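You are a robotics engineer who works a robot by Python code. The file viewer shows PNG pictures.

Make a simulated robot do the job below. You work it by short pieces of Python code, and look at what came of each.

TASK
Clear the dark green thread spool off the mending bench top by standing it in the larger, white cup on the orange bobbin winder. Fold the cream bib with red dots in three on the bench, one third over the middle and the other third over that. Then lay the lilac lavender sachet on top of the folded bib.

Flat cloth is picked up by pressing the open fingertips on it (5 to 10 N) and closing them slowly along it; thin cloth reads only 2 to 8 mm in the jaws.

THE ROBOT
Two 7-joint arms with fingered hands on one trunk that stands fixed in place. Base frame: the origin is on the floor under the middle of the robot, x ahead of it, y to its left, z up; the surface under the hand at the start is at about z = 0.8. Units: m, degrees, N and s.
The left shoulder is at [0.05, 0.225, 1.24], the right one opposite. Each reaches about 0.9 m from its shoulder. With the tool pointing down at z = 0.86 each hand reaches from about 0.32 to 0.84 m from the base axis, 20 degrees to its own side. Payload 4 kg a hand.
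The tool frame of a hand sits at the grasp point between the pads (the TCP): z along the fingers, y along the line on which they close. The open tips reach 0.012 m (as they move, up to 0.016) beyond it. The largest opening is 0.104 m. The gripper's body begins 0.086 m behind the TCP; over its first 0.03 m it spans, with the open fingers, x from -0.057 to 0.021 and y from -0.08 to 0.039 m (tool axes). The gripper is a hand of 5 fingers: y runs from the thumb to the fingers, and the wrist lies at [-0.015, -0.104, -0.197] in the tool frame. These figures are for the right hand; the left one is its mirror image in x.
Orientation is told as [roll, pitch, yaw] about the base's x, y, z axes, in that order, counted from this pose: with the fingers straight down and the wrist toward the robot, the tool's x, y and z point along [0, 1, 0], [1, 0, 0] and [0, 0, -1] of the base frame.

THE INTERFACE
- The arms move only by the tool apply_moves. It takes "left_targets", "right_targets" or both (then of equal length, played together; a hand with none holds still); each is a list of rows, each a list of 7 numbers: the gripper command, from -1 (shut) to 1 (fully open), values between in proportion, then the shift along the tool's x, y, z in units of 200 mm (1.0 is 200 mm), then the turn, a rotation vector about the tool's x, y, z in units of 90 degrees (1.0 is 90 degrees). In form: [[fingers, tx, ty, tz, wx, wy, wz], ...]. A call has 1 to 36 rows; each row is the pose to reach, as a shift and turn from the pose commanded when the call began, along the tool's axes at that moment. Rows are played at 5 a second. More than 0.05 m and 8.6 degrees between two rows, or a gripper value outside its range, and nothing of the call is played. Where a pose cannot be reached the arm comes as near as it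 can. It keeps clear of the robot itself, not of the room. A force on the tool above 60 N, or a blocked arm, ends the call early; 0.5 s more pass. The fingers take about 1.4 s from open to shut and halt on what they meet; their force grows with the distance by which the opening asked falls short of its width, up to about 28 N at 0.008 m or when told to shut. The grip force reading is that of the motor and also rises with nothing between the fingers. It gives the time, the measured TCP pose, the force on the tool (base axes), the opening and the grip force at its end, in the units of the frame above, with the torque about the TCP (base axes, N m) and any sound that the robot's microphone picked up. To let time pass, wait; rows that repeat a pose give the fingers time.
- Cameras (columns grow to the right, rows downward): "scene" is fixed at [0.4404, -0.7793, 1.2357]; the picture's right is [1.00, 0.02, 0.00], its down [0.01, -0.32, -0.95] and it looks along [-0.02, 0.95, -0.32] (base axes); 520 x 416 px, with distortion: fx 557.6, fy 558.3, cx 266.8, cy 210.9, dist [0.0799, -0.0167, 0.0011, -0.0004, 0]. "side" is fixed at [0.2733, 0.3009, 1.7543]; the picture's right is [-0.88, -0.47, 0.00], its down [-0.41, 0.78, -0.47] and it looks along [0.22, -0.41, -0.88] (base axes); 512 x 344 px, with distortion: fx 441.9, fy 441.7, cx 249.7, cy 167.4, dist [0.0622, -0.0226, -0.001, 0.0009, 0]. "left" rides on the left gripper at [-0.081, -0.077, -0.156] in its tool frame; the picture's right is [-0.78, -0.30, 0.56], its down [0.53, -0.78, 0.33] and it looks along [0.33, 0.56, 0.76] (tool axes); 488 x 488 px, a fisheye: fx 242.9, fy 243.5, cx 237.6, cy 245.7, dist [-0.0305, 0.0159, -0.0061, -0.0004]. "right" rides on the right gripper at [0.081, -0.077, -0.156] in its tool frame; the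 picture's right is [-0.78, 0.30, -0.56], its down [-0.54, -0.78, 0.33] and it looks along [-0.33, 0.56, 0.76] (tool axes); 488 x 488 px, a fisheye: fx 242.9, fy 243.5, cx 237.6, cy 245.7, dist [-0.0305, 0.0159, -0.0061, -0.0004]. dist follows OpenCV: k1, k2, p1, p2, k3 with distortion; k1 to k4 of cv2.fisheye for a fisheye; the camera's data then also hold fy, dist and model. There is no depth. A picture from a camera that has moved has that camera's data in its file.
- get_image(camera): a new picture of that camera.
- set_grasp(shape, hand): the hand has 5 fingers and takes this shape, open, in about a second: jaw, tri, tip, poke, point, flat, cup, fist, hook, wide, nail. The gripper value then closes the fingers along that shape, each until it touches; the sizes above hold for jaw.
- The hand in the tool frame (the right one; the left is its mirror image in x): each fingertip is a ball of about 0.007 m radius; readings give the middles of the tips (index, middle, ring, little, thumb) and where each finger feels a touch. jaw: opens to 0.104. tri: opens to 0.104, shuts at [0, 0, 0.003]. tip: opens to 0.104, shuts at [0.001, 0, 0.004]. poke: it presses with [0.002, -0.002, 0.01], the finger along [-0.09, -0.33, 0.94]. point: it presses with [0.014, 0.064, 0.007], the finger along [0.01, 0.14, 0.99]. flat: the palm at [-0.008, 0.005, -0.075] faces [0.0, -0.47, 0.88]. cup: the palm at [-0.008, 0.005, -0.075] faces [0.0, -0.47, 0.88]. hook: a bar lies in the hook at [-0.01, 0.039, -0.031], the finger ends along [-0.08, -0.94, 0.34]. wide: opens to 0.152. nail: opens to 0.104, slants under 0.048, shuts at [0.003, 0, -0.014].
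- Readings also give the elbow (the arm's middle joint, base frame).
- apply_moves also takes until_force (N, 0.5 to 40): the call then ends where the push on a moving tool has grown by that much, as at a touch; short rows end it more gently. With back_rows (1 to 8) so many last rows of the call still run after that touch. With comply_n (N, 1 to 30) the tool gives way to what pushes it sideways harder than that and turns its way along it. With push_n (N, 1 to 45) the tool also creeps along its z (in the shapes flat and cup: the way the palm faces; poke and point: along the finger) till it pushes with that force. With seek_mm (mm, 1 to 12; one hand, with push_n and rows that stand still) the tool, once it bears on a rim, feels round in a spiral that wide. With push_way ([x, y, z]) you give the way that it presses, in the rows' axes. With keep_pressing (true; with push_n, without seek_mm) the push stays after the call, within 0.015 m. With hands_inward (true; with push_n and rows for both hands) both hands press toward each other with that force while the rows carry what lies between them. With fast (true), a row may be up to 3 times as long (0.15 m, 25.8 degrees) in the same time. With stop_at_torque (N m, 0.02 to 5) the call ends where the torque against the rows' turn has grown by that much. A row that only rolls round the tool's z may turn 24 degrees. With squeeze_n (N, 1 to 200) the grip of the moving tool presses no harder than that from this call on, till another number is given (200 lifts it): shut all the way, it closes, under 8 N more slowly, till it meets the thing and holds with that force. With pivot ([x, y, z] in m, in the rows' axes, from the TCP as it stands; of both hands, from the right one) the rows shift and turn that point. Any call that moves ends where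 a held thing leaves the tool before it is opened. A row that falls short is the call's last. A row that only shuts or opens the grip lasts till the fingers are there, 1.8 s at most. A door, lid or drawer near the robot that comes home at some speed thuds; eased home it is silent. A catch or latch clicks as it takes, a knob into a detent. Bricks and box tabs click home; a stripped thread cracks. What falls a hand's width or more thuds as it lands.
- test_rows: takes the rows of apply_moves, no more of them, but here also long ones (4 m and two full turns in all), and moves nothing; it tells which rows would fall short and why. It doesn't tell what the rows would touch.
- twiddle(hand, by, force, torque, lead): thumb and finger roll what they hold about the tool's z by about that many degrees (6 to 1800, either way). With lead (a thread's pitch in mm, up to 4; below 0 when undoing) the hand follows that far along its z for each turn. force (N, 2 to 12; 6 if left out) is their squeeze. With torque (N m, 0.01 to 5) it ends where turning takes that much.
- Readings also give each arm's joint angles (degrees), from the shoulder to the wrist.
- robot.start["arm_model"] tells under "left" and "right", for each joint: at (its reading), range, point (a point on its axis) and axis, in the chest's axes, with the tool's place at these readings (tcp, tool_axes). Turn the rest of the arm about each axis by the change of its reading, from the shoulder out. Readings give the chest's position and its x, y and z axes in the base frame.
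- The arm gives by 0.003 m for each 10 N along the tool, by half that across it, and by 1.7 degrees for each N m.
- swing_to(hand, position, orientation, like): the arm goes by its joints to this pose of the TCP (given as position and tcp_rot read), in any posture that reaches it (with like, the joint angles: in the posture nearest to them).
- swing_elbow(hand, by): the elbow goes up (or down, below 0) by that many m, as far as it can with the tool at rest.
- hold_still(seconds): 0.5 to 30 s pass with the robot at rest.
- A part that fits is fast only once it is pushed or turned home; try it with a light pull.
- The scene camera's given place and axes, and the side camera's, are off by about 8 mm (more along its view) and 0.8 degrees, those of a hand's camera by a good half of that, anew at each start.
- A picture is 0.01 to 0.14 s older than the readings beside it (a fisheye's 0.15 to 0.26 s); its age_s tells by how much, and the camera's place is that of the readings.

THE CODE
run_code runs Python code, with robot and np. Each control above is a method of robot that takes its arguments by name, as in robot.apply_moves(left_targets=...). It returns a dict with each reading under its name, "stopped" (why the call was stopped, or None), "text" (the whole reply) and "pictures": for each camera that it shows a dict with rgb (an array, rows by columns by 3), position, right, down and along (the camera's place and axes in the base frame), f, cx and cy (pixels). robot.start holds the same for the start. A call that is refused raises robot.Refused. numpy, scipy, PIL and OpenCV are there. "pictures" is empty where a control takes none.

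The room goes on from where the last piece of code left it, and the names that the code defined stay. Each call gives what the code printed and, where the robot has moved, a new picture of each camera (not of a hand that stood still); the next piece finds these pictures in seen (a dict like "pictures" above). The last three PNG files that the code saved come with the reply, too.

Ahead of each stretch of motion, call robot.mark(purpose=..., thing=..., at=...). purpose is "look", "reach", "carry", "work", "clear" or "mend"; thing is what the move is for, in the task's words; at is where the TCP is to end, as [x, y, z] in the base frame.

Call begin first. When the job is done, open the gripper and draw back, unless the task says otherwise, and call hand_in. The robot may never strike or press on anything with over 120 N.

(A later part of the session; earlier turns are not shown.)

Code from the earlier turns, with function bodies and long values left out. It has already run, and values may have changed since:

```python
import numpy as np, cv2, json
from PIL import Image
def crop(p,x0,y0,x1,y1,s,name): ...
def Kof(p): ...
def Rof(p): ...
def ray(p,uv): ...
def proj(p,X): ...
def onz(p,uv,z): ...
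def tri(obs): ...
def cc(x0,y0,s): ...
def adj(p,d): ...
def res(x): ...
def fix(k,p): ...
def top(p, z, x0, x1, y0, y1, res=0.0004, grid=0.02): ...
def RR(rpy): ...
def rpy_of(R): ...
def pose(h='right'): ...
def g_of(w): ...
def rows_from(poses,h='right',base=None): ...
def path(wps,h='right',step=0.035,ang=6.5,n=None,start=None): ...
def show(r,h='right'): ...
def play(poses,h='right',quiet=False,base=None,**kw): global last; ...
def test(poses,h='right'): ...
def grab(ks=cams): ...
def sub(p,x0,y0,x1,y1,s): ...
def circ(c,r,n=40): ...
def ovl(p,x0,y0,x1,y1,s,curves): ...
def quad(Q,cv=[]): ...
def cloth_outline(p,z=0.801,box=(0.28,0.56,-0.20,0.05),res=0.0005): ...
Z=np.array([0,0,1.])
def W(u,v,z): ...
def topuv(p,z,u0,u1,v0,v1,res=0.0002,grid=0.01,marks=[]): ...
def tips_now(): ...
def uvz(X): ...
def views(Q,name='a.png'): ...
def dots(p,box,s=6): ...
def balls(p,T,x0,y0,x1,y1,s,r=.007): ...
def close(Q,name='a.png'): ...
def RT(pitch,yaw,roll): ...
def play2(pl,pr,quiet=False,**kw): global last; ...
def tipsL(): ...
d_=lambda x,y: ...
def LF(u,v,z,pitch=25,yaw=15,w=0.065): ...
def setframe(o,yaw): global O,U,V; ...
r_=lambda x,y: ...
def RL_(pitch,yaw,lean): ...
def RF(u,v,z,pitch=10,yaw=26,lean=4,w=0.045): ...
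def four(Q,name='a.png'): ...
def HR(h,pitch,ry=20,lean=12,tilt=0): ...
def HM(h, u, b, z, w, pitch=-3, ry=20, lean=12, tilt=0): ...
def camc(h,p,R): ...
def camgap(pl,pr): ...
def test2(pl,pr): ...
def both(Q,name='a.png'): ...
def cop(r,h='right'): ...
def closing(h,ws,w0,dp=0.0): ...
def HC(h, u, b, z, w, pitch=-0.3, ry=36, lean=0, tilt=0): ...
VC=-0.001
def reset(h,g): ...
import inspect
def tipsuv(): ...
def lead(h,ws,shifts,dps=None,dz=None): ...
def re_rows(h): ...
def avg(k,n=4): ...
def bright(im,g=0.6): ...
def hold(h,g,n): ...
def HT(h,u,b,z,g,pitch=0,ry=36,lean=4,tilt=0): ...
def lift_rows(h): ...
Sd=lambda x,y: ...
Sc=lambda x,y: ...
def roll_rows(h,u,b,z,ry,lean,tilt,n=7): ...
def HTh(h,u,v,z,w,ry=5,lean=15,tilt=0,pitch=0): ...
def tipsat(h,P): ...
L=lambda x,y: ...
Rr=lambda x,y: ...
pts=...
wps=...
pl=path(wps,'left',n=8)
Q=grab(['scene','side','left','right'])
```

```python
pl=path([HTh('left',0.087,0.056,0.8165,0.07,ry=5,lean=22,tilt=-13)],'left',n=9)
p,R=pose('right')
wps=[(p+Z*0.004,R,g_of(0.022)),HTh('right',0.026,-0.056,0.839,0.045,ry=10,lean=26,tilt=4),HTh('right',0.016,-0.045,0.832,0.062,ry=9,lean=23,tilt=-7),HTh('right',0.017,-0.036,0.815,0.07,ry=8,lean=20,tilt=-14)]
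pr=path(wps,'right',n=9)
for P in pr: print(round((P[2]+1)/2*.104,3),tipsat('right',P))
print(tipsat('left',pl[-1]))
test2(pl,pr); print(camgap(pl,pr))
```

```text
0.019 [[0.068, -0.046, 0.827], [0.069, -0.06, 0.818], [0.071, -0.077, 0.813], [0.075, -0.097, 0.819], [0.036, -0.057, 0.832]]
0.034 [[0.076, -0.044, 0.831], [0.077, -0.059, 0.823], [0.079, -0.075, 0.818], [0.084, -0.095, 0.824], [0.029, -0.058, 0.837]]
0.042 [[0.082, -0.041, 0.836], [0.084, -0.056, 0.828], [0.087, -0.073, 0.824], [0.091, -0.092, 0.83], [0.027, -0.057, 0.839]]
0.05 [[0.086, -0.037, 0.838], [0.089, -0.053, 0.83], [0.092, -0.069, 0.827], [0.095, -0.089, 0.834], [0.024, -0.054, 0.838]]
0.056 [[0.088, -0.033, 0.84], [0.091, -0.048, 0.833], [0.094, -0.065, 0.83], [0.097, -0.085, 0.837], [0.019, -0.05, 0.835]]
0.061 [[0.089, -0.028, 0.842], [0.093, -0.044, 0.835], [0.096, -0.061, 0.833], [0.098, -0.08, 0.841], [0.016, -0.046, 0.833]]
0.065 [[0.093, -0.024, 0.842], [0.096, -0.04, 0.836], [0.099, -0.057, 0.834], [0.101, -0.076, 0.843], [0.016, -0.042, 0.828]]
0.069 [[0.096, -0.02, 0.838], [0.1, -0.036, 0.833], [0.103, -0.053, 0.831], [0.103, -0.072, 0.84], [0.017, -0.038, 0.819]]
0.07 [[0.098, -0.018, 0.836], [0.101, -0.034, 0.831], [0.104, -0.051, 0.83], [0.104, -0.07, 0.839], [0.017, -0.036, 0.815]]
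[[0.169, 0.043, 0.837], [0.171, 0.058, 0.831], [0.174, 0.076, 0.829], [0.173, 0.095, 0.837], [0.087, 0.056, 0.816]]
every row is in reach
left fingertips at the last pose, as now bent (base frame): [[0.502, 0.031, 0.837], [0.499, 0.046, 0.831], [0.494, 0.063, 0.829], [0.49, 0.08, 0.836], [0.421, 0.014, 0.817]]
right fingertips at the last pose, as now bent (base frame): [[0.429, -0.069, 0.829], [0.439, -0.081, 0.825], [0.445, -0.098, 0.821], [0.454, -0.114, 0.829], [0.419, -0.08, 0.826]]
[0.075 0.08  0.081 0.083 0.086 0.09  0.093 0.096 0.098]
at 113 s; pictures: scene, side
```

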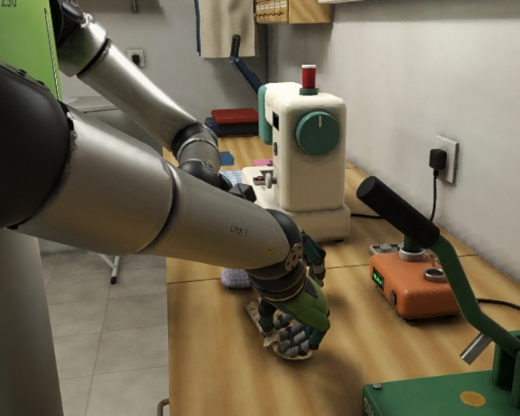

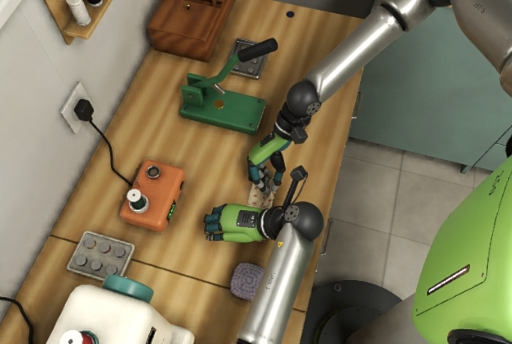

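```python
a=uvz(p).ravel()
wps=[HT('right',a[0],abs(a[1]-VC),a[2]+0.006,g_of(0.022),ry=10,lean=25,tilt=8),HTh('right',0.026,-0.056,0.839,0.045,ry=10,lean=23,tilt=1),HTh('right',0.019,-0.047,0.833,0.062,ry=9,lean=21,tilt=-8),HTh('right',0.019,-0.040,0.819,0.07,ry=8,lean=20,tilt=-14)]
pr=path(wps,'right',n=9)
for P in pr[:3]: print(round((P[2]+1)/2*.104,3),tipsat('right',P))
print(camgap(pl,pr))
robot.mark(purpose='reach',thing='cream bib with red dots (behind its right corner)',at=[float(x) for x in np.round(pr[-1][0],4)])
r=play2(pl,pr); tipsuv()
Q=grab(['scene','side','left','right']); both(Q)
Image.fromarray(bright(np.hstack([sub(Q['left'],230,250,430,410,4.5),sub(Q['right'],70,190,270,350,4.5)]),0.75)).save('b.png')
```

```text
0.006 [[0.062, -0.047, 0.826], [0.063, -0.062, 0.818], [0.065, -0.078, 0.814], [0.069, -0.098, 0.819], [0.042, -0.056, 0.828]]
0.02 [[0.068, -0.046, 0.829], [0.07, -0.061, 0.822], [0.072, -0.078, 0.818], [0.077, -0.097, 0.824], [0.035, -0.057, 0.833]]
0.033 [[0.076, -0.044, 0.834], [0.078, -0.059, 0.827], [0.081, -0.076, 0.824], [0.085, -0.095, 0.831], [0.03, -0.058, 0.837]]
[0.071 0.072 0.076 0.08  0.083 0.087 0.092 0.096 0.099]
t 115.5 stopped None
  position [0.4607, 0.0254, 0.8295]
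  tcp_rot [-20.9, -13.0, 15.9]
  contact_force [-0.6, 0.0, -0.2]
  moment [0.02, 0.02, 0.01]
  gripper_width 0.0694
  grip_force 0.1
  fingertips [[-0.006, 0.0426, 0.0043], [0.0104, 0.0418, 0.004], [0.0274, 0.0413, -0.0001], [0.0423, 0.0441, -0.0134], [-0.0004, -0.0431, 0.003]]
  joint angles [37.1, 31.7, -82.3, 116.1, -12.2, -79.1, 107.5]
  elbow [0.2389, 0.3965, 0.9949]
t 115.5 stopped None
  position [0.4275, -0.0818, 0.8317]
  tcp_rot [17.9, -14.0, 29.1]
  contact_force [-0.1, -0.1, -0.5]
  moment [0.0, 0.02, 0.02]
  gripper_width 0.0675
  grip_force 0.1
  fingertips [[0.0062, 0.041, 0.0038], [-0.0109, 0.0412, 0.0036], [-0.0279, 0.0419, 0.001], [-0.0424, 0.0413, -0.0119], [0.0001, -0.0408, 0.003]]
  joint angles [46.9, 55.4, -88.3, 118.0, 10.7, -26.9, 72.2]
  elbow [0.2113, -0.5022, 1.0942]
L [[0.1693, 0.042, 0.8373], [0.1711, 0.0573, 0.8316], [0.1727, 0.0746, 0.8294], [0.1754, 0.0931, 0.8369], [0.0868, 0.055, 0.8172]]
R [[0.0976, -0.0228, 0.84], [0.1013, -0.0387, 0.8351], [0.1051, -0.0553, 0.8326], [0.1052, -0.0733, 0.84], [0.0202, -0.04, 0.8191]]
at 115 s; pictures: scene, right, left, side, a.png, b.png
```

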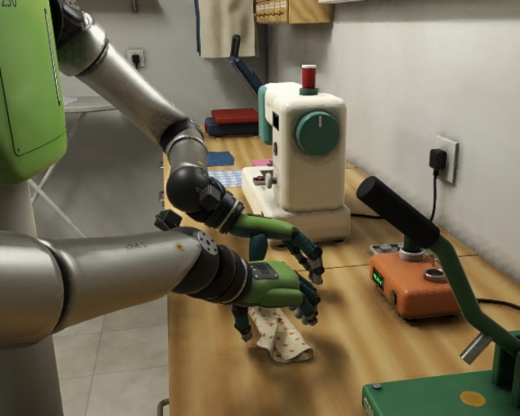

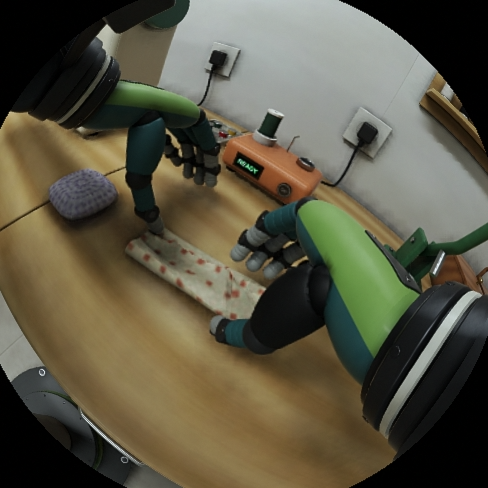

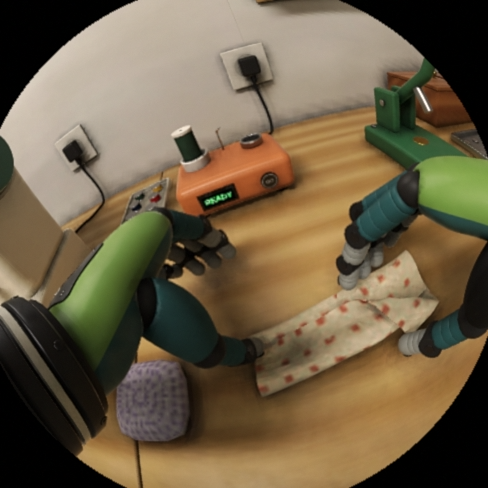

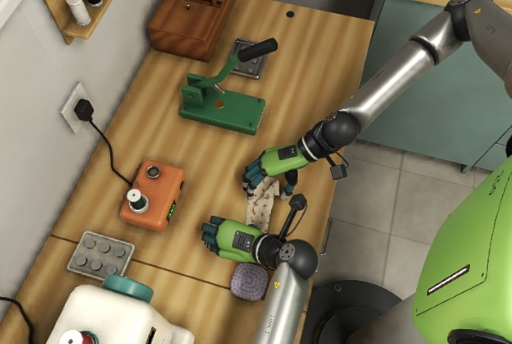

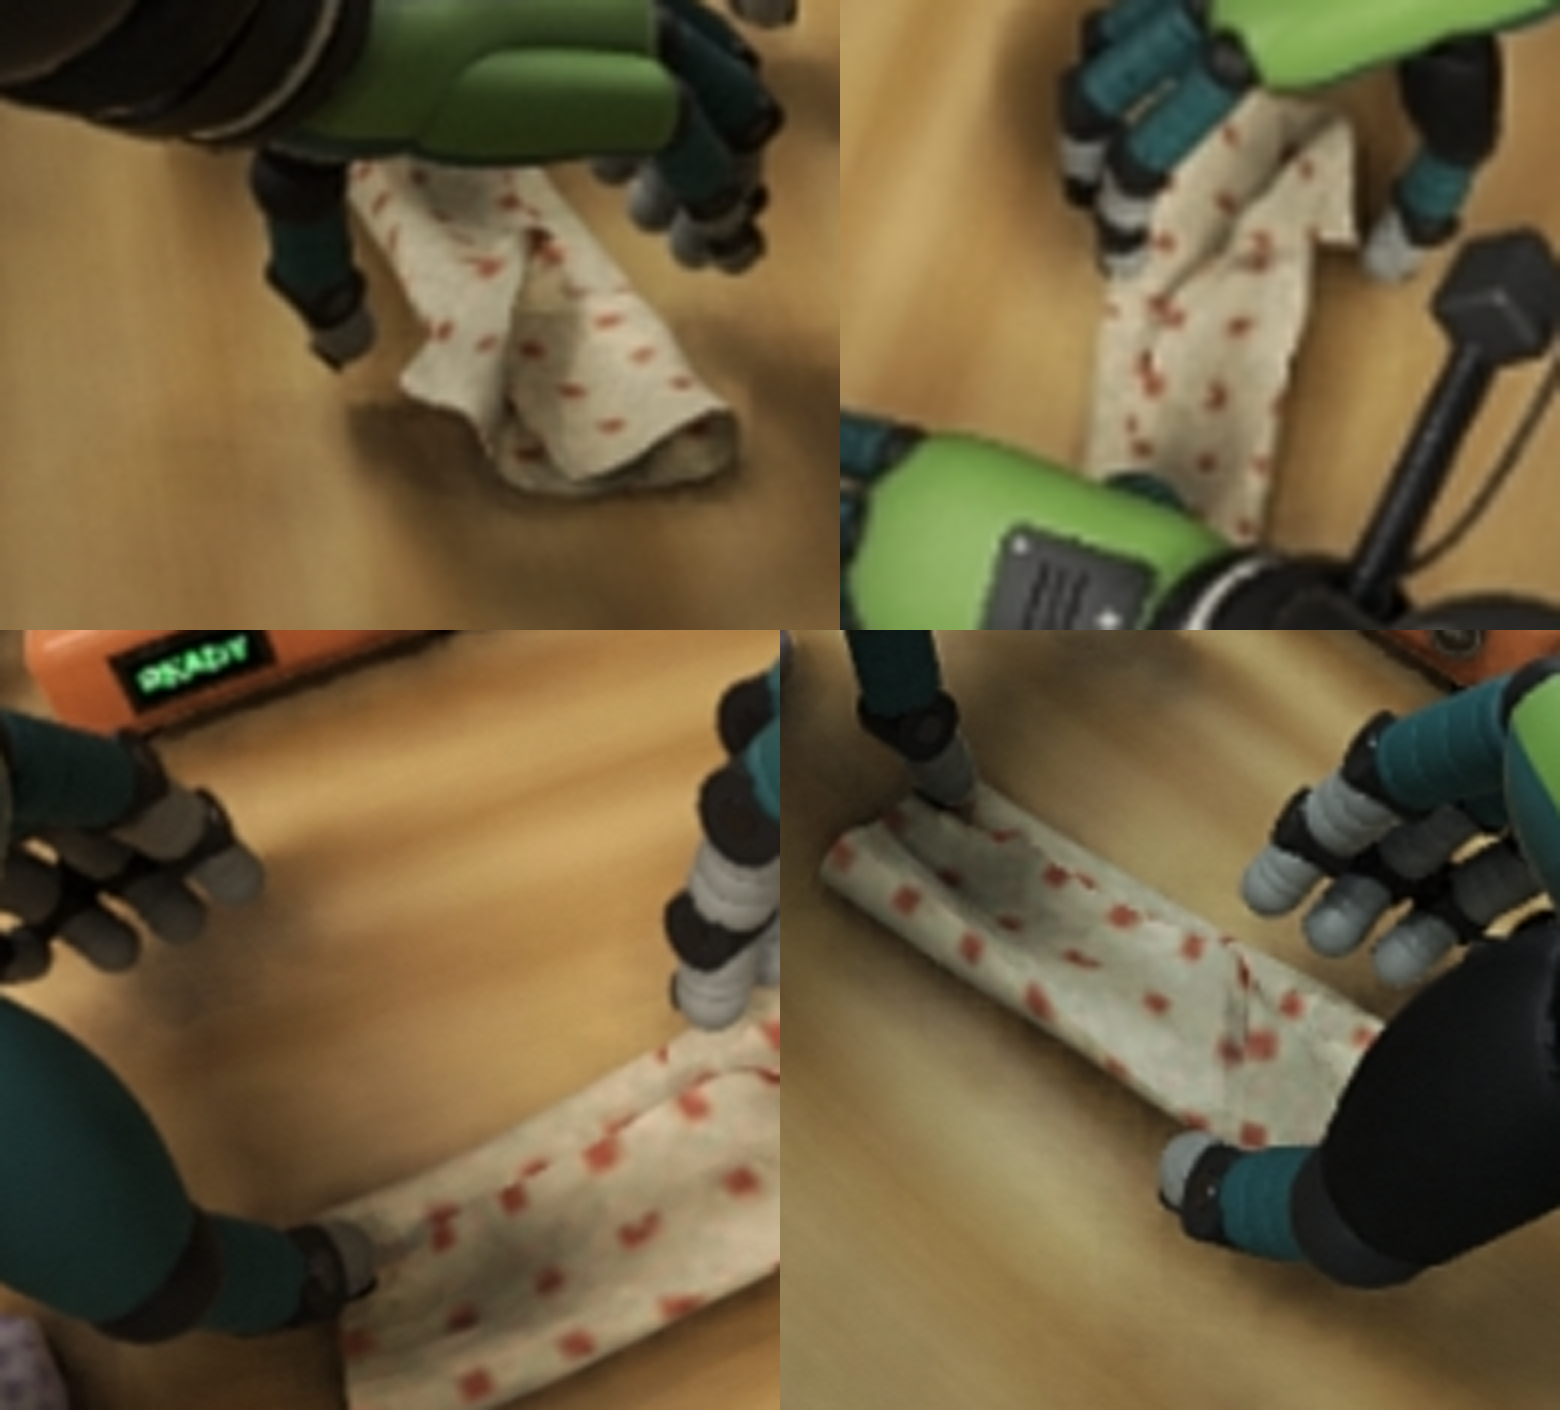

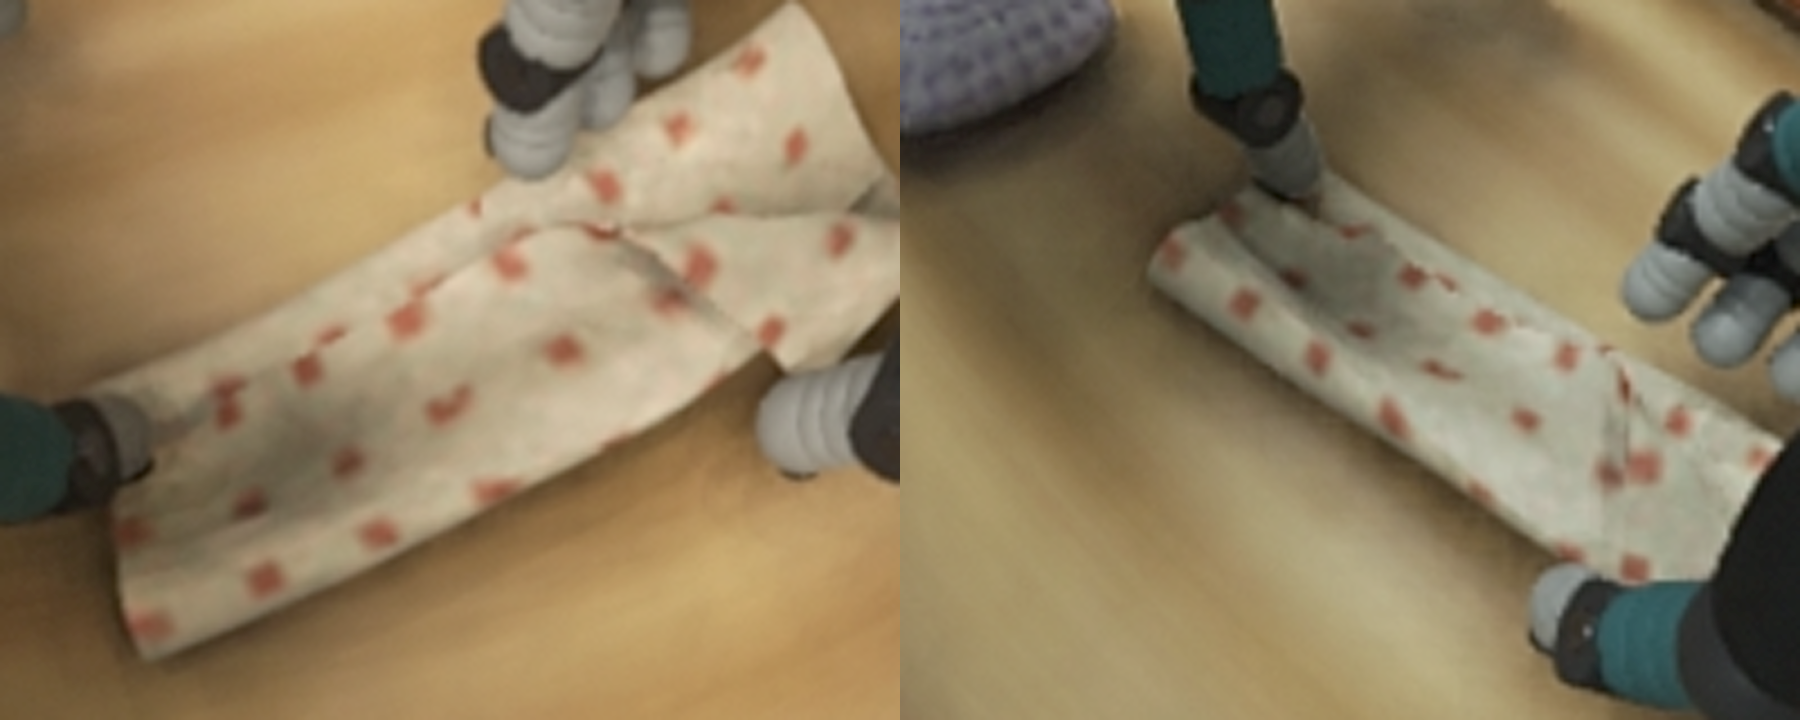

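```python
L=lambda x,y:(Q['left'],(230+x/4.5-.5,250+y/4.5-.5)); Rr=lambda x,y:(Q['right'],(70+(x-900)/4.5-.5,190+y/4.5-.5))
pts={'tip':[Sc(400,378),Sd(1355,245)],'sidekink':[Sc(468,412),Sd(1345,120)],'A':[Sc(440,330),L(770,330),Rr(1635,568)],'B':[Sc(487,265),Sd(1263,243),L(700,265),Rr(1643,466)],'C':[Sc(487,343),Sd(1305,168),L(840,240)],
'earstart':[Sc(532,232),Sd(1165,300),L(612,230),Rr(1622,375)],'firstflapcorner':[Sc(577,478),L(900,195)],'loopR':[Sc(728,412),L(795,3)],'thumbR':[Sc(345,335),Sd(1388,255),L(797,430)]}
for k,v in pts.items():
    X,e=tri(v); print(k,uvz(X).round(4),np.array(e).tolist())
Image.fromarray(bright(np.hstack([sub(avg('scene'),240,305,320,370,12),sub(avg('left'),350,240,450,340,7.8)]),0.7)).save('b.png')
Image.fromarray(np.hstack([topuv(Q['left'],0.811,0.01,0.13,-0.11,0.10,0.00025),topuv(Q['side'],0.811,0.01,0.13,-0.11,0.10,0.00025)])).save('c.png')
```

```text
tip [[ 0.034  -0.0463  0.8079]] [[0.0, -0.0], [0.0, 0.0]]
sidekink [[ 0.0395 -0.0808  0.8185]] [[0.9, -0.2], [0.5, 0.2]]
A [[ 0.0454 -0.0428  0.8164]] [[0.2, -0.3], [0.3, -2.1], [-1.8, 1.3]]
B [[ 0.0599 -0.0353  0.826 ]] [[0.1, -0.1], [0.2, 0.2], [0.0, -2.6], [-1.4, 1.1]]
C [[ 0.0497 -0.0613  0.8216]] [[-0.2, 0.4], [0.4, 0.6], [0.1, -2.8]]
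earstart [[ 0.0793 -0.0224  0.8224]] [[2.1, 0.7], [3.4, -2.1], [-9.5, -2.8], [-3.1, 0.7]]
firstflapcorner [[ 0.0555 -0.091   0.802 ]] [[-3.1, 1.3], [-1.9, -4.5]]
loopR [[ 0.0943 -0.0946  0.8133]] [[-0.4, 0.3], [-0.3, -0.6]]
thumbR [[ 0.0253 -0.0375  0.8167]] [[1.1, -0.3], [-0.5, 1.1], [4.3, 0.5]]
at 115 s; pictures: b.png, c.png
```

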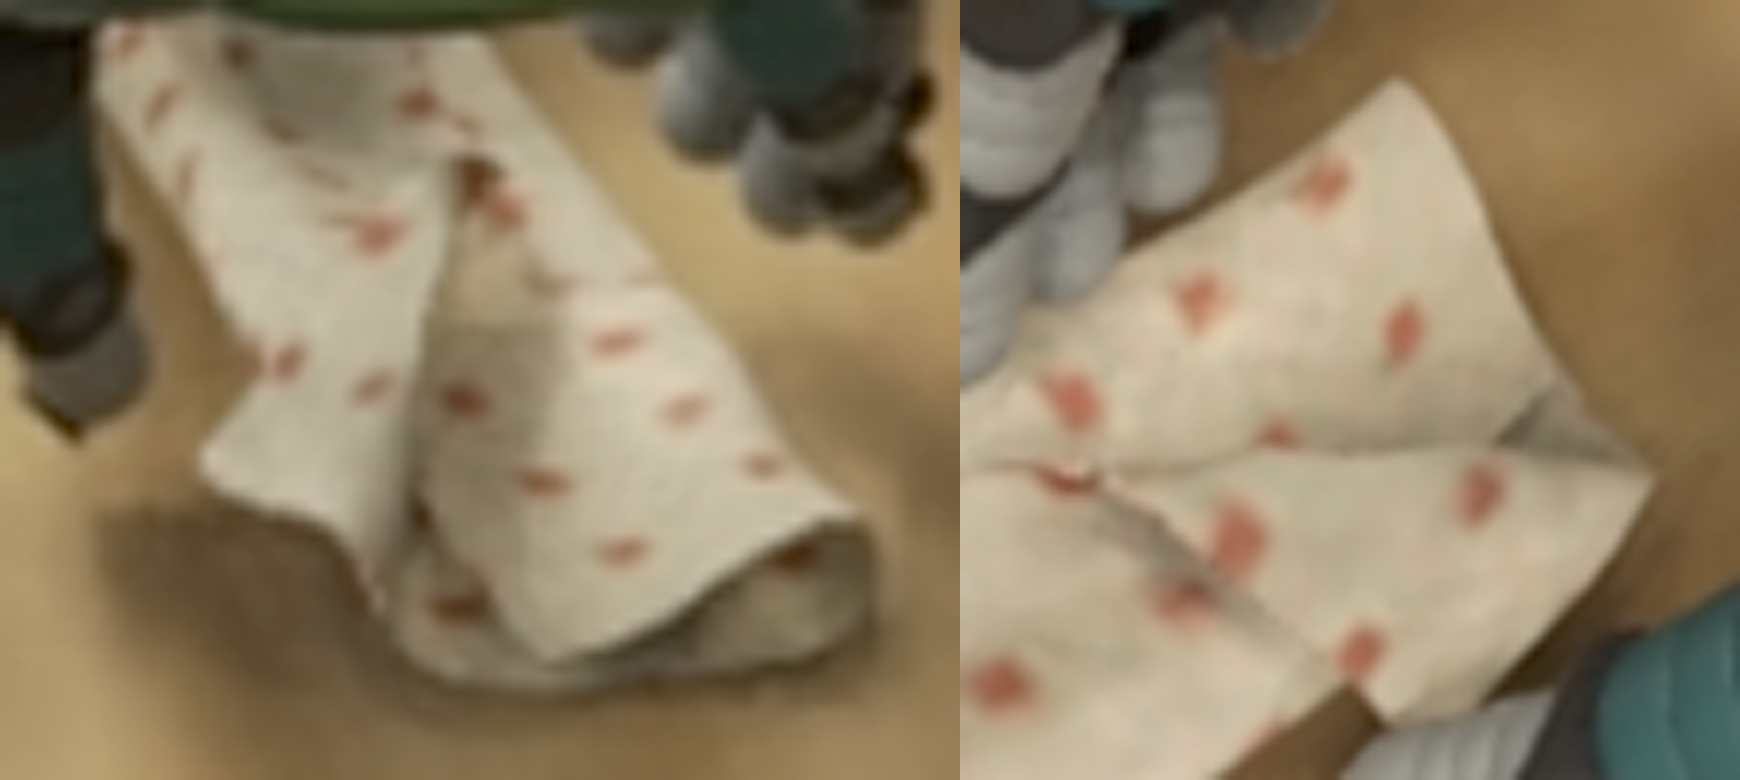

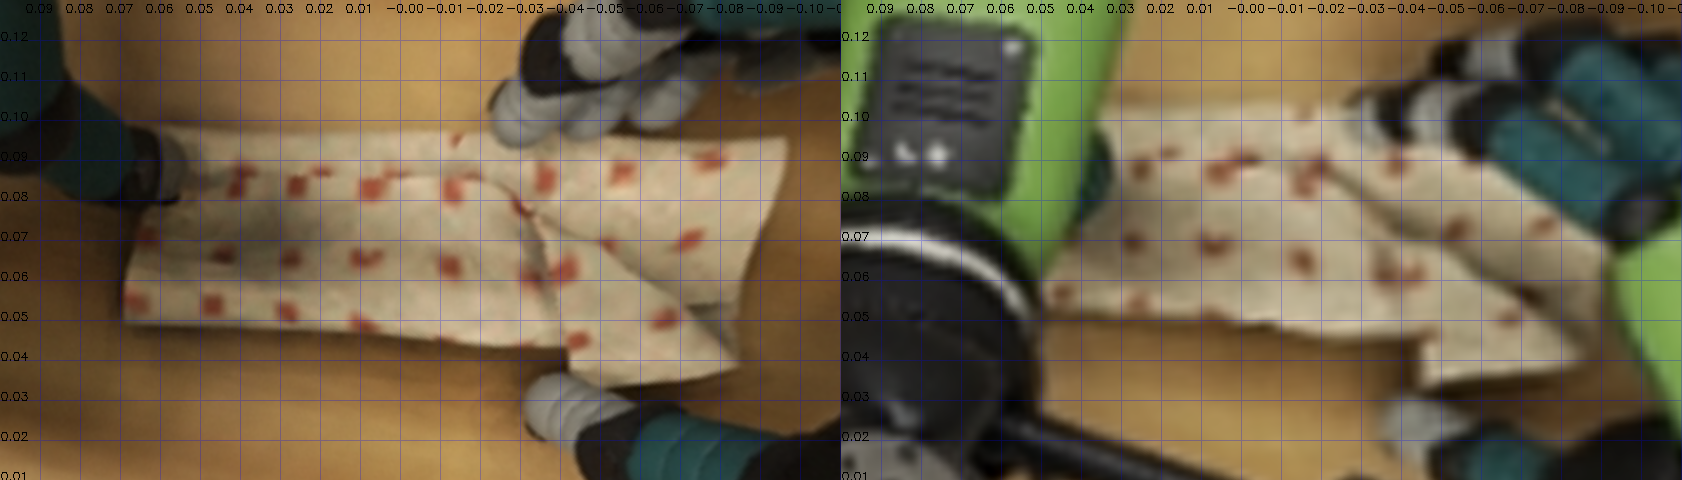

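```python
wps=[HTh('right',u,v,z,0.07,ry=ry,lean=l,tilt=t) for u,v,z,ry,l,t in [(0.019,-0.054,0.8125,6,14,-16),(0.026,-0.061,0.8103,4,10,-18),(0.032,-0.060,0.8115,3,8,-19),(0.0345,-0.056,0.820,3,8,-19),(0.042,-0.055,0.829,3,9,-18),(0.050,-0.058,0.831,4,11,-16)]]
pr=path(wps,'right',n=12,step=0.012)
for P in pr: print(tipsat('right',P)[4],tipsat('right',P)[0])
test(pr,'right'); print(camgap([(*pose('left'),-1)]*len(pr),pr))
robot.mark(purpose='work',thing='cream bib with red dots (unfold its right corner)',at=[float(x) for x in np.round(pr[-1][0],4)])
r=play(pr,'right'); tipsuv()
Q=grab(['scene','side','left','right'])
Image.fromarray(bright(np.vstack([np.hstack([sub(Q['scene'],230,295,330,375,9),sub(Q['left'],340,230,460,350,6)]),np.hstack([sub(Q['side'],220,165,310,237,10),sub(Q['right'],150,250,270,370,6)])]),0.75)).save('a.png')
```

```text
[0.018, -0.042, 0.818] [0.099, -0.025, 0.839]
[0.018, -0.047, 0.816] [0.098, -0.03, 0.838]
[0.018, -0.052, 0.813] [0.099, -0.036, 0.836]
[0.02, -0.056, 0.812] [0.101, -0.042, 0.836]
[0.025, -0.061, 0.81] [0.105, -0.048, 0.836]
[0.031, -0.06, 0.811] [0.111, -0.05, 0.838]
[0.033, -0.058, 0.816] [0.113, -0.047, 0.843]
[0.035, -0.056, 0.821] [0.115, -0.045, 0.849]
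[0.039, -0.055, 0.827] [0.119, -0.044, 0.854]
[0.044, -0.055, 0.83] [0.124, -0.045, 0.855]
[0.048, -0.057, 0.831] [0.129, -0.046, 0.855]
[0.05, -0.058, 0.831] [0.131, -0.046, 0.854]
every row is in reach
right fingertips at the last pose, as now bent (base frame): [[0.498, -0.066, 0.854], [0.506, -0.081, 0.851], [0.514, -0.096, 0.852], [0.517, -0.112, 0.861], [0.429, -0.105, 0.832]]
[0.1   0.1   0.1   0.099 0.096 0.089 0.085 0.081 0.075 0.072 0.07  0.07 ]
t 118.4 stopped None
  position [0.4635, -0.0888, 0.8452]
  tcp_rot [10.2, -16.1, 25.2]
  contact_force [-0.3, 0.4, -0.8]
  moment [0.02, 0.01, 0.02]
  gripper_width 0.0707
  grip_force 0.0
  fingertips [[0.006, 0.0422, 0.0045], [-0.0104, 0.042, 0.0037], [-0.0277, 0.0428, 0.0], [-0.0413, 0.0425, -0.0136], [0.0004, -0.0431, 0.0028]]
  joint angles [45.2, 52.5, -82.9, 118.4, 6.9, -38.3, 71.4]
  elbow [0.2132, -0.4896, 1.0812]
L [[0.1691, 0.0419, 0.8372], [0.171, 0.0572, 0.8315], [0.1725, 0.0745, 0.8293], [0.1753, 0.0929, 0.8368], [0.0866, 0.0549, 0.8171]]
R [[0.1308, -0.0451, 0.8537], [0.1324, -0.0613, 0.8516], [0.1343, -0.0789, 0.8524], [0.1322, -0.0949, 0.8628], [0.0493, -0.057, 0.8307]]
at 118 s; pictures: scene, right, side, a.png
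```

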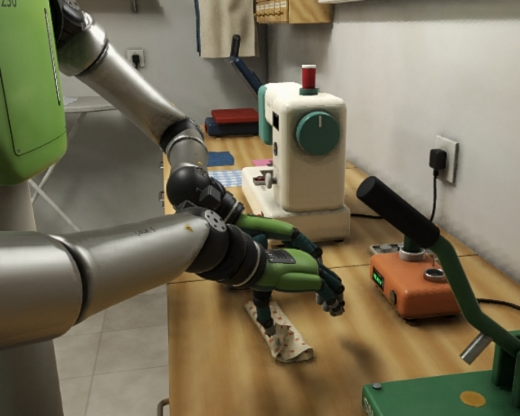

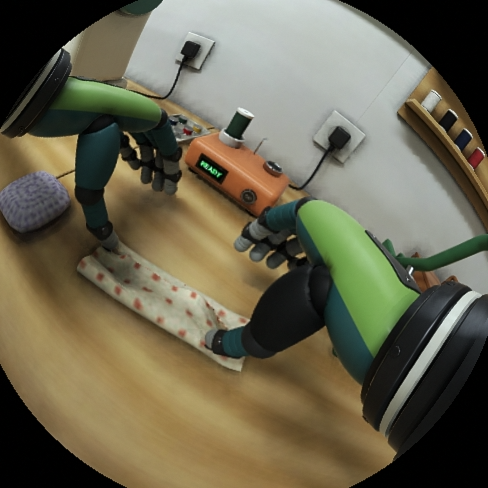

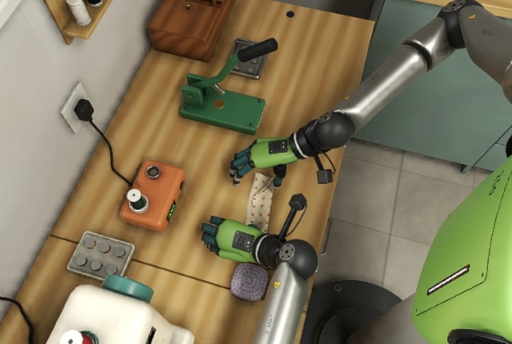

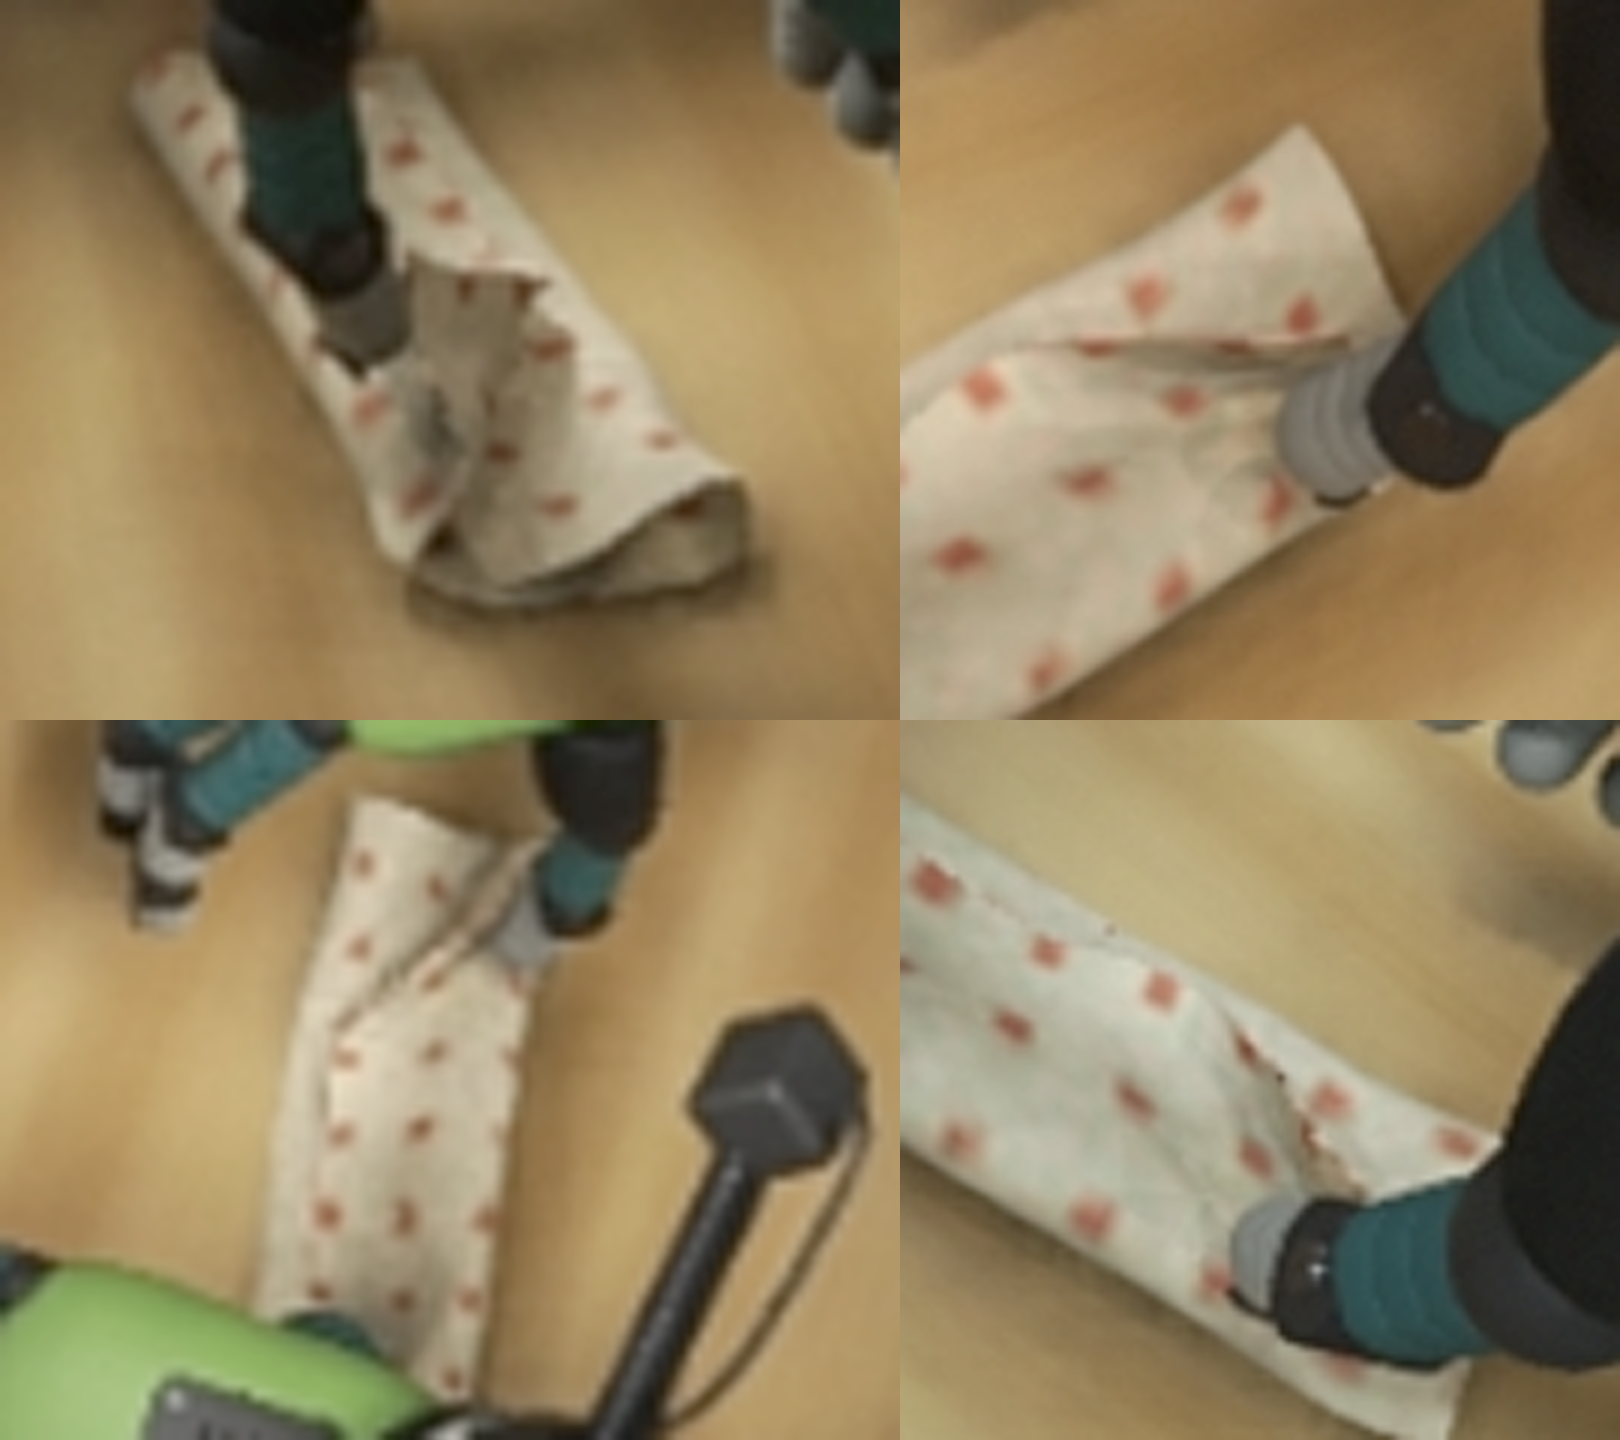

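```python
wps=[HTh('right',u,v,z,0.07,ry=ry,lean=l,tilt=t) for u,v,z,ry,l,t in [(0.059,-0.064,0.829,5,13,-15),(0.069,-0.071,0.824,5,14,-13),(0.077,-0.076,0.816,5,14,-12)]]
pr=path(wps,'right',n=7,step=0.012)
print(camgap([(*pose('left'),-1)]*len(pr),pr))
robot.mark(purpose='work',thing='cream bib with red dots (unfold its right corner)',at=[float(x) for x in np.round(pr[-1][0],4)])
r=play(pr,'right'); tipsuv()
Q=grab(['scene','side','left','right'])
def view4(Q,name='a.png'):
    Image.fromarray(bright(np.vstack([np.hstack([sub(Q['scene'],230,295,330,375,9),sub(Q['left'],245,235,445,403,4.3)[:720]]),np.hstack([sub(Q['side'],215,165,315,245,9),sub(Q['right'],70,240,270,408,4.3)[:720]])]),0.75)).save(name)
view4(Q)
Image.fromarray(np.hstack([topuv(Q['left'],0.811,0.01,0.13,-0.11,0.10,0.00025),topuv(Q['side'],0.811,0.01,0.13,-0.11,0.10,0.00025)])).save('c.png')
```

```text
[0.072 0.074 0.076 0.077 0.079 0.08  0.081]
t 120.2 stopped None
  position [0.4974, -0.0963, 0.8284]
  tcp_rot [12.8, -11.9, 26.0]
  contact_force [-0.1, 0.1, -0.1]
  moment [0.01, 0.01, 0.0]
  gripper_width 0.0707
  grip_force 0.1
  fingertips [[0.006, 0.0422, 0.0045], [-0.0104, 0.042, 0.0037], [-0.0277, 0.0428, 0.0], [-0.0413, 0.0425, -0.0136], [0.0004, -0.0431, 0.0028]]
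  joint angles [51.9, 50.6, -87.0, 109.4, 20.6, -31.0, 64.9]
  elbow [0.2388, -0.4833, 1.0966]
L [[0.1691, 0.0419, 0.8371], [0.171, 0.0572, 0.8314], [0.1725, 0.0745, 0.8292], [0.1753, 0.0929, 0.8367], [0.0866, 0.0549, 0.817]]
R [[0.1601, -0.0635, 0.8341], [0.1619, -0.0795, 0.8313], [0.1643, -0.0971, 0.8312], [0.1633, -0.1135, 0.8412], [0.0774, -0.0766, 0.8169]]
at 120 s; pictures: scene, right, side, a.png, c.png
```

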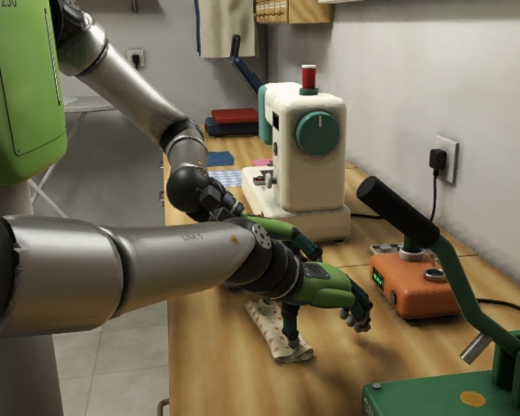

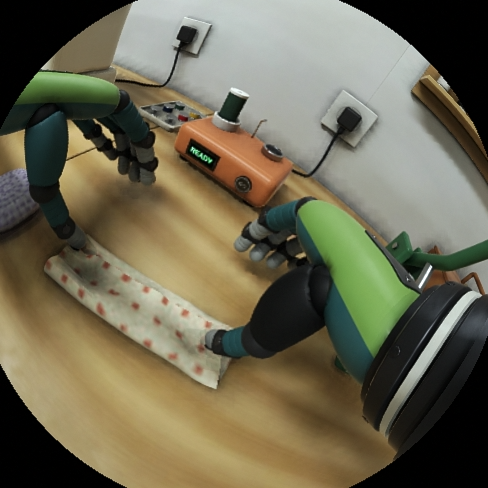

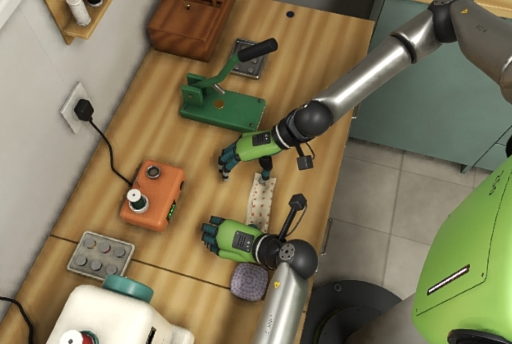

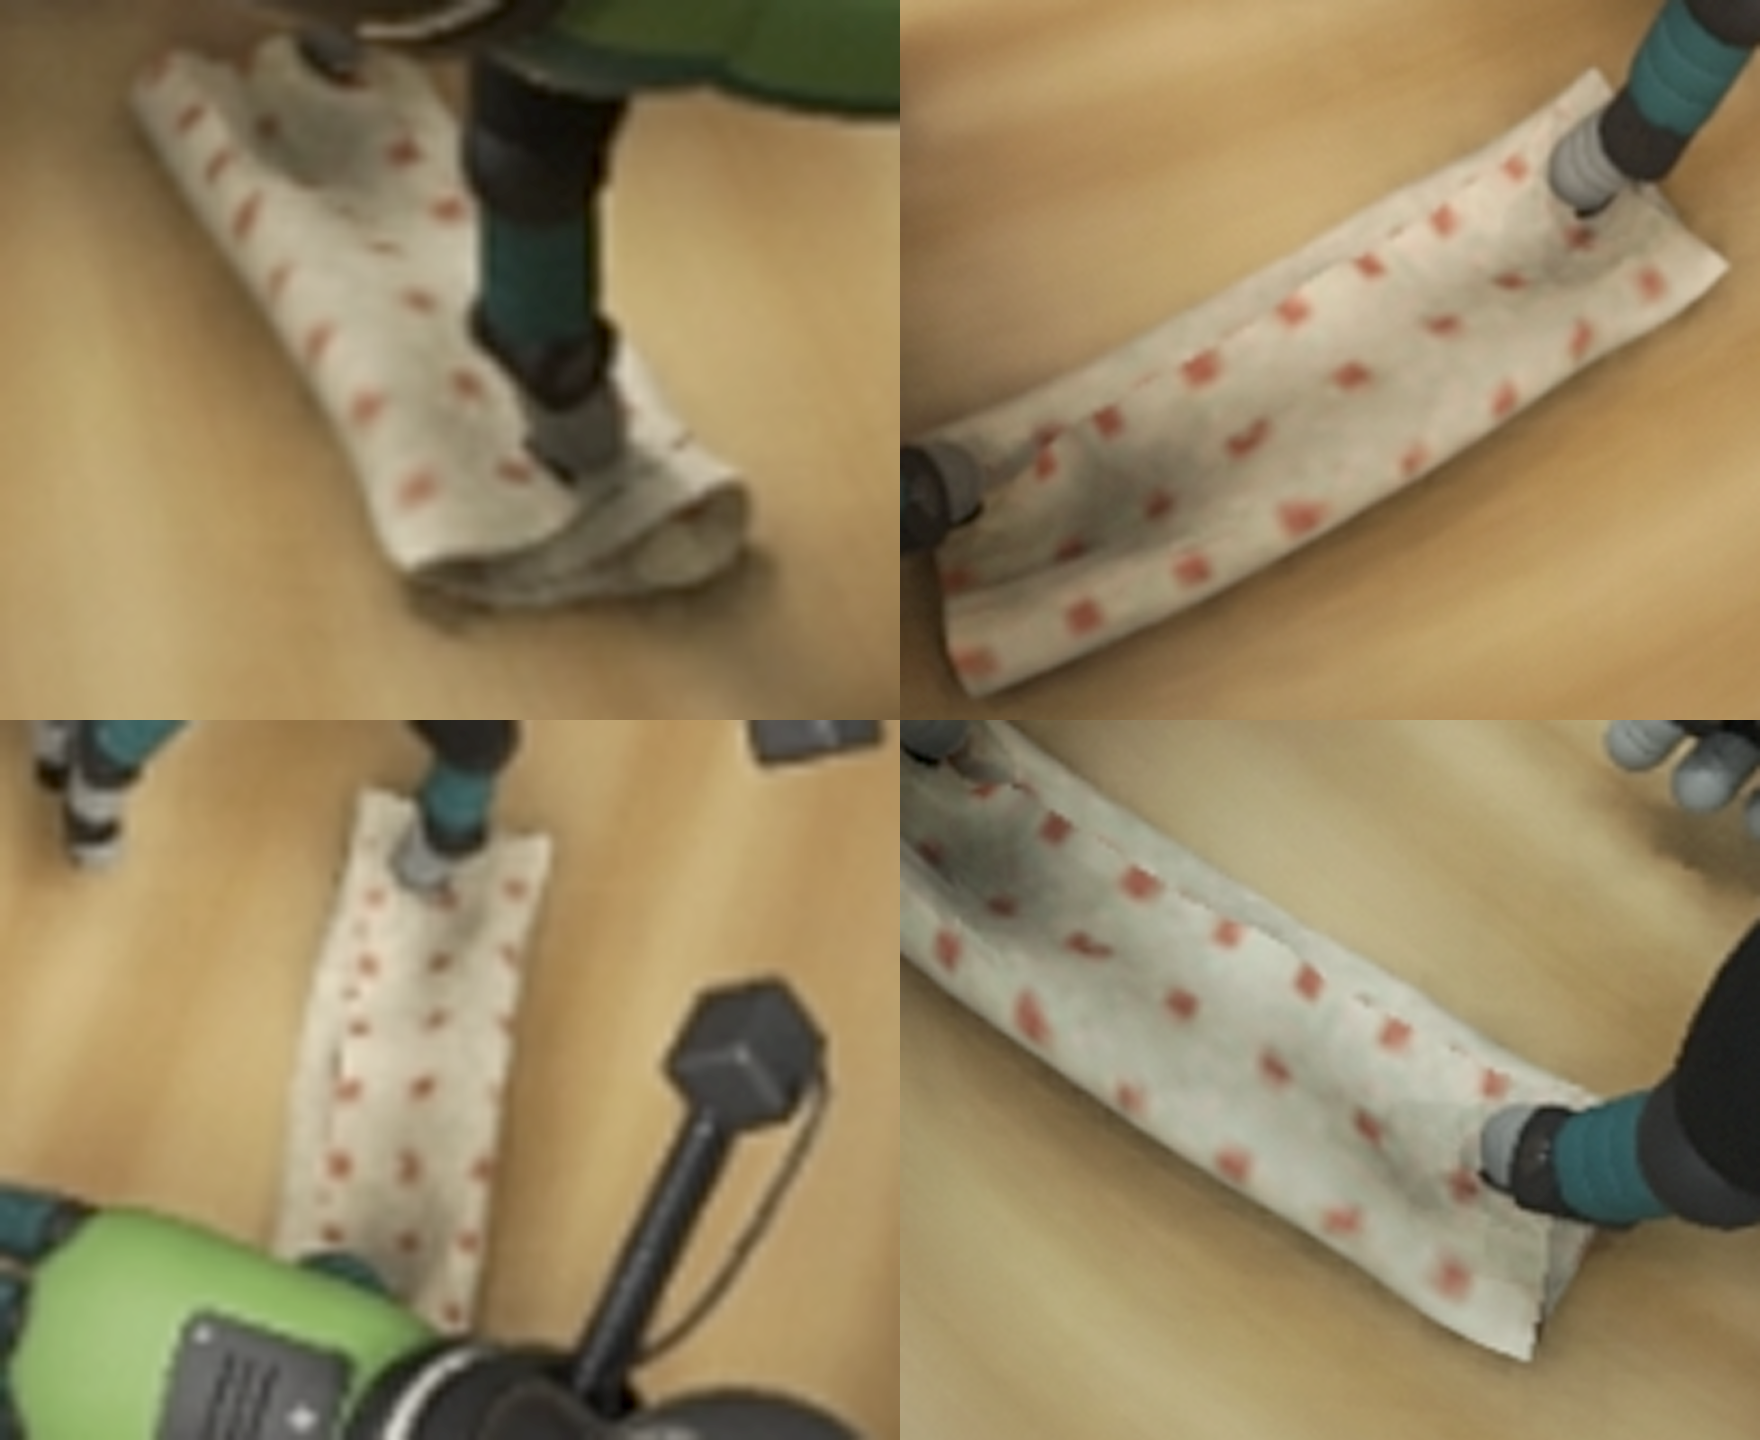

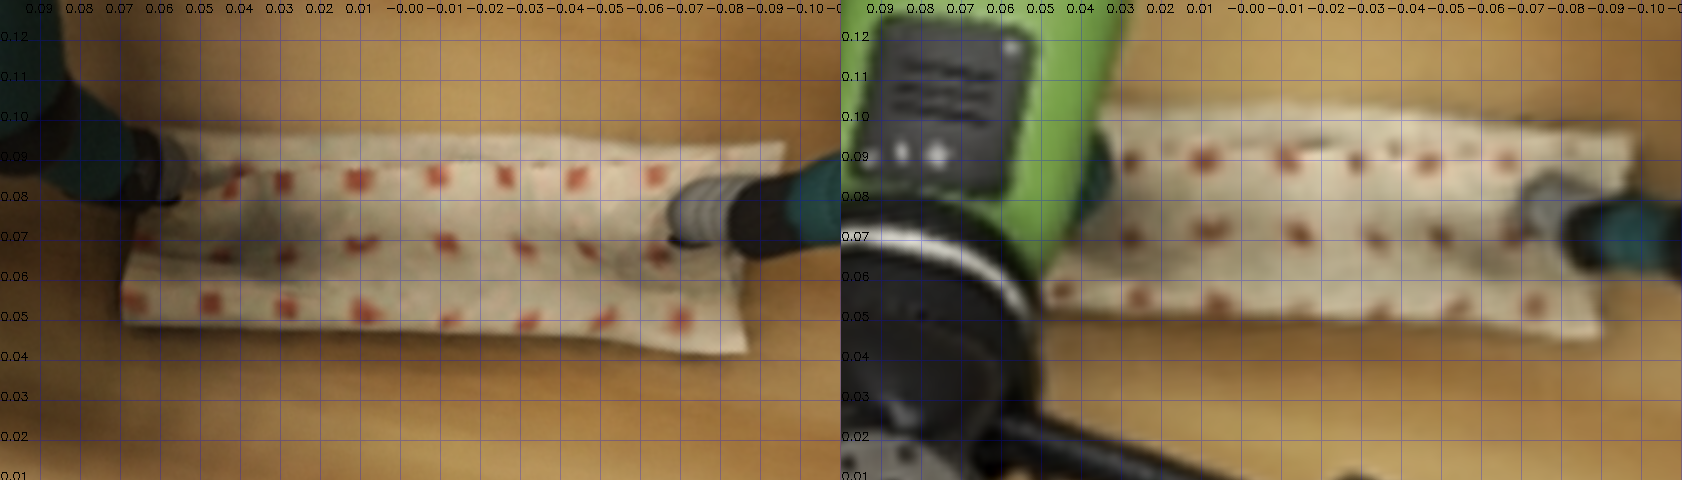

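```python
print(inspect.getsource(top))
ims=[top(Q[k],0.8125,0.31,0.445,0.04,0.175,0.00025,0.01) for k in ('left','side','right')]
Image.fromarray(bright(np.hstack(ims),0.7)).save('b.png')
S0=grab(['side'])['side']
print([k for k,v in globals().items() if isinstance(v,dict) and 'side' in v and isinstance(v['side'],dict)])
```

```text
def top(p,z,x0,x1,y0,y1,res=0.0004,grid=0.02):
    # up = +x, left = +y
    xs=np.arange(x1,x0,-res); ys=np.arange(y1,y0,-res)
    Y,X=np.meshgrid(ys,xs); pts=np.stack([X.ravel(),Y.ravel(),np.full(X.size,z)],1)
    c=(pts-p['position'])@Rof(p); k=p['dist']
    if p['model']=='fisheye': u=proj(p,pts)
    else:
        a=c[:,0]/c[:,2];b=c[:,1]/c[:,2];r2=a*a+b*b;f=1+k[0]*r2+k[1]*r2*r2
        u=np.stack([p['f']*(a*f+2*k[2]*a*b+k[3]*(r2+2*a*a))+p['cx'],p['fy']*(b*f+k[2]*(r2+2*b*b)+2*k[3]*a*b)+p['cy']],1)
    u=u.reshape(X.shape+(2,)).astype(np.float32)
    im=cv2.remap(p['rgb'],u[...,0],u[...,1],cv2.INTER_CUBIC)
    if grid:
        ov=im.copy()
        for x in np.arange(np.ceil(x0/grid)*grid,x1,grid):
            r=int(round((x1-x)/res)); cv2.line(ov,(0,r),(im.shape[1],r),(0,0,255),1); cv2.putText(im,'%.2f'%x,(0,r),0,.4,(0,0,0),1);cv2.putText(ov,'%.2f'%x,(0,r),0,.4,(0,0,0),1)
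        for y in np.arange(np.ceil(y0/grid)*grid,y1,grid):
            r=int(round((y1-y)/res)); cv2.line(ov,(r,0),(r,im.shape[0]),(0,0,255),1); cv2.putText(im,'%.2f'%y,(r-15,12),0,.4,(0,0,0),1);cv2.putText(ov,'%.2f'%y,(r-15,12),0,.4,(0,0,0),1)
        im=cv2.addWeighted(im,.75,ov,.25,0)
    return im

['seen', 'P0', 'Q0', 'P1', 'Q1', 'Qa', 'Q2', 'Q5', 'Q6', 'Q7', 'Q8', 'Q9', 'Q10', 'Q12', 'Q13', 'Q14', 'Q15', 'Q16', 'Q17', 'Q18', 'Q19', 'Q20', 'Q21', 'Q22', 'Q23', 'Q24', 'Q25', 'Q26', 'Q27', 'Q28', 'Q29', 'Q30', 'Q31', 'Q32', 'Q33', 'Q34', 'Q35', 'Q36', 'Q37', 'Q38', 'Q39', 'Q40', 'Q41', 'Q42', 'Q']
at 120 s; pictures: b.png
```

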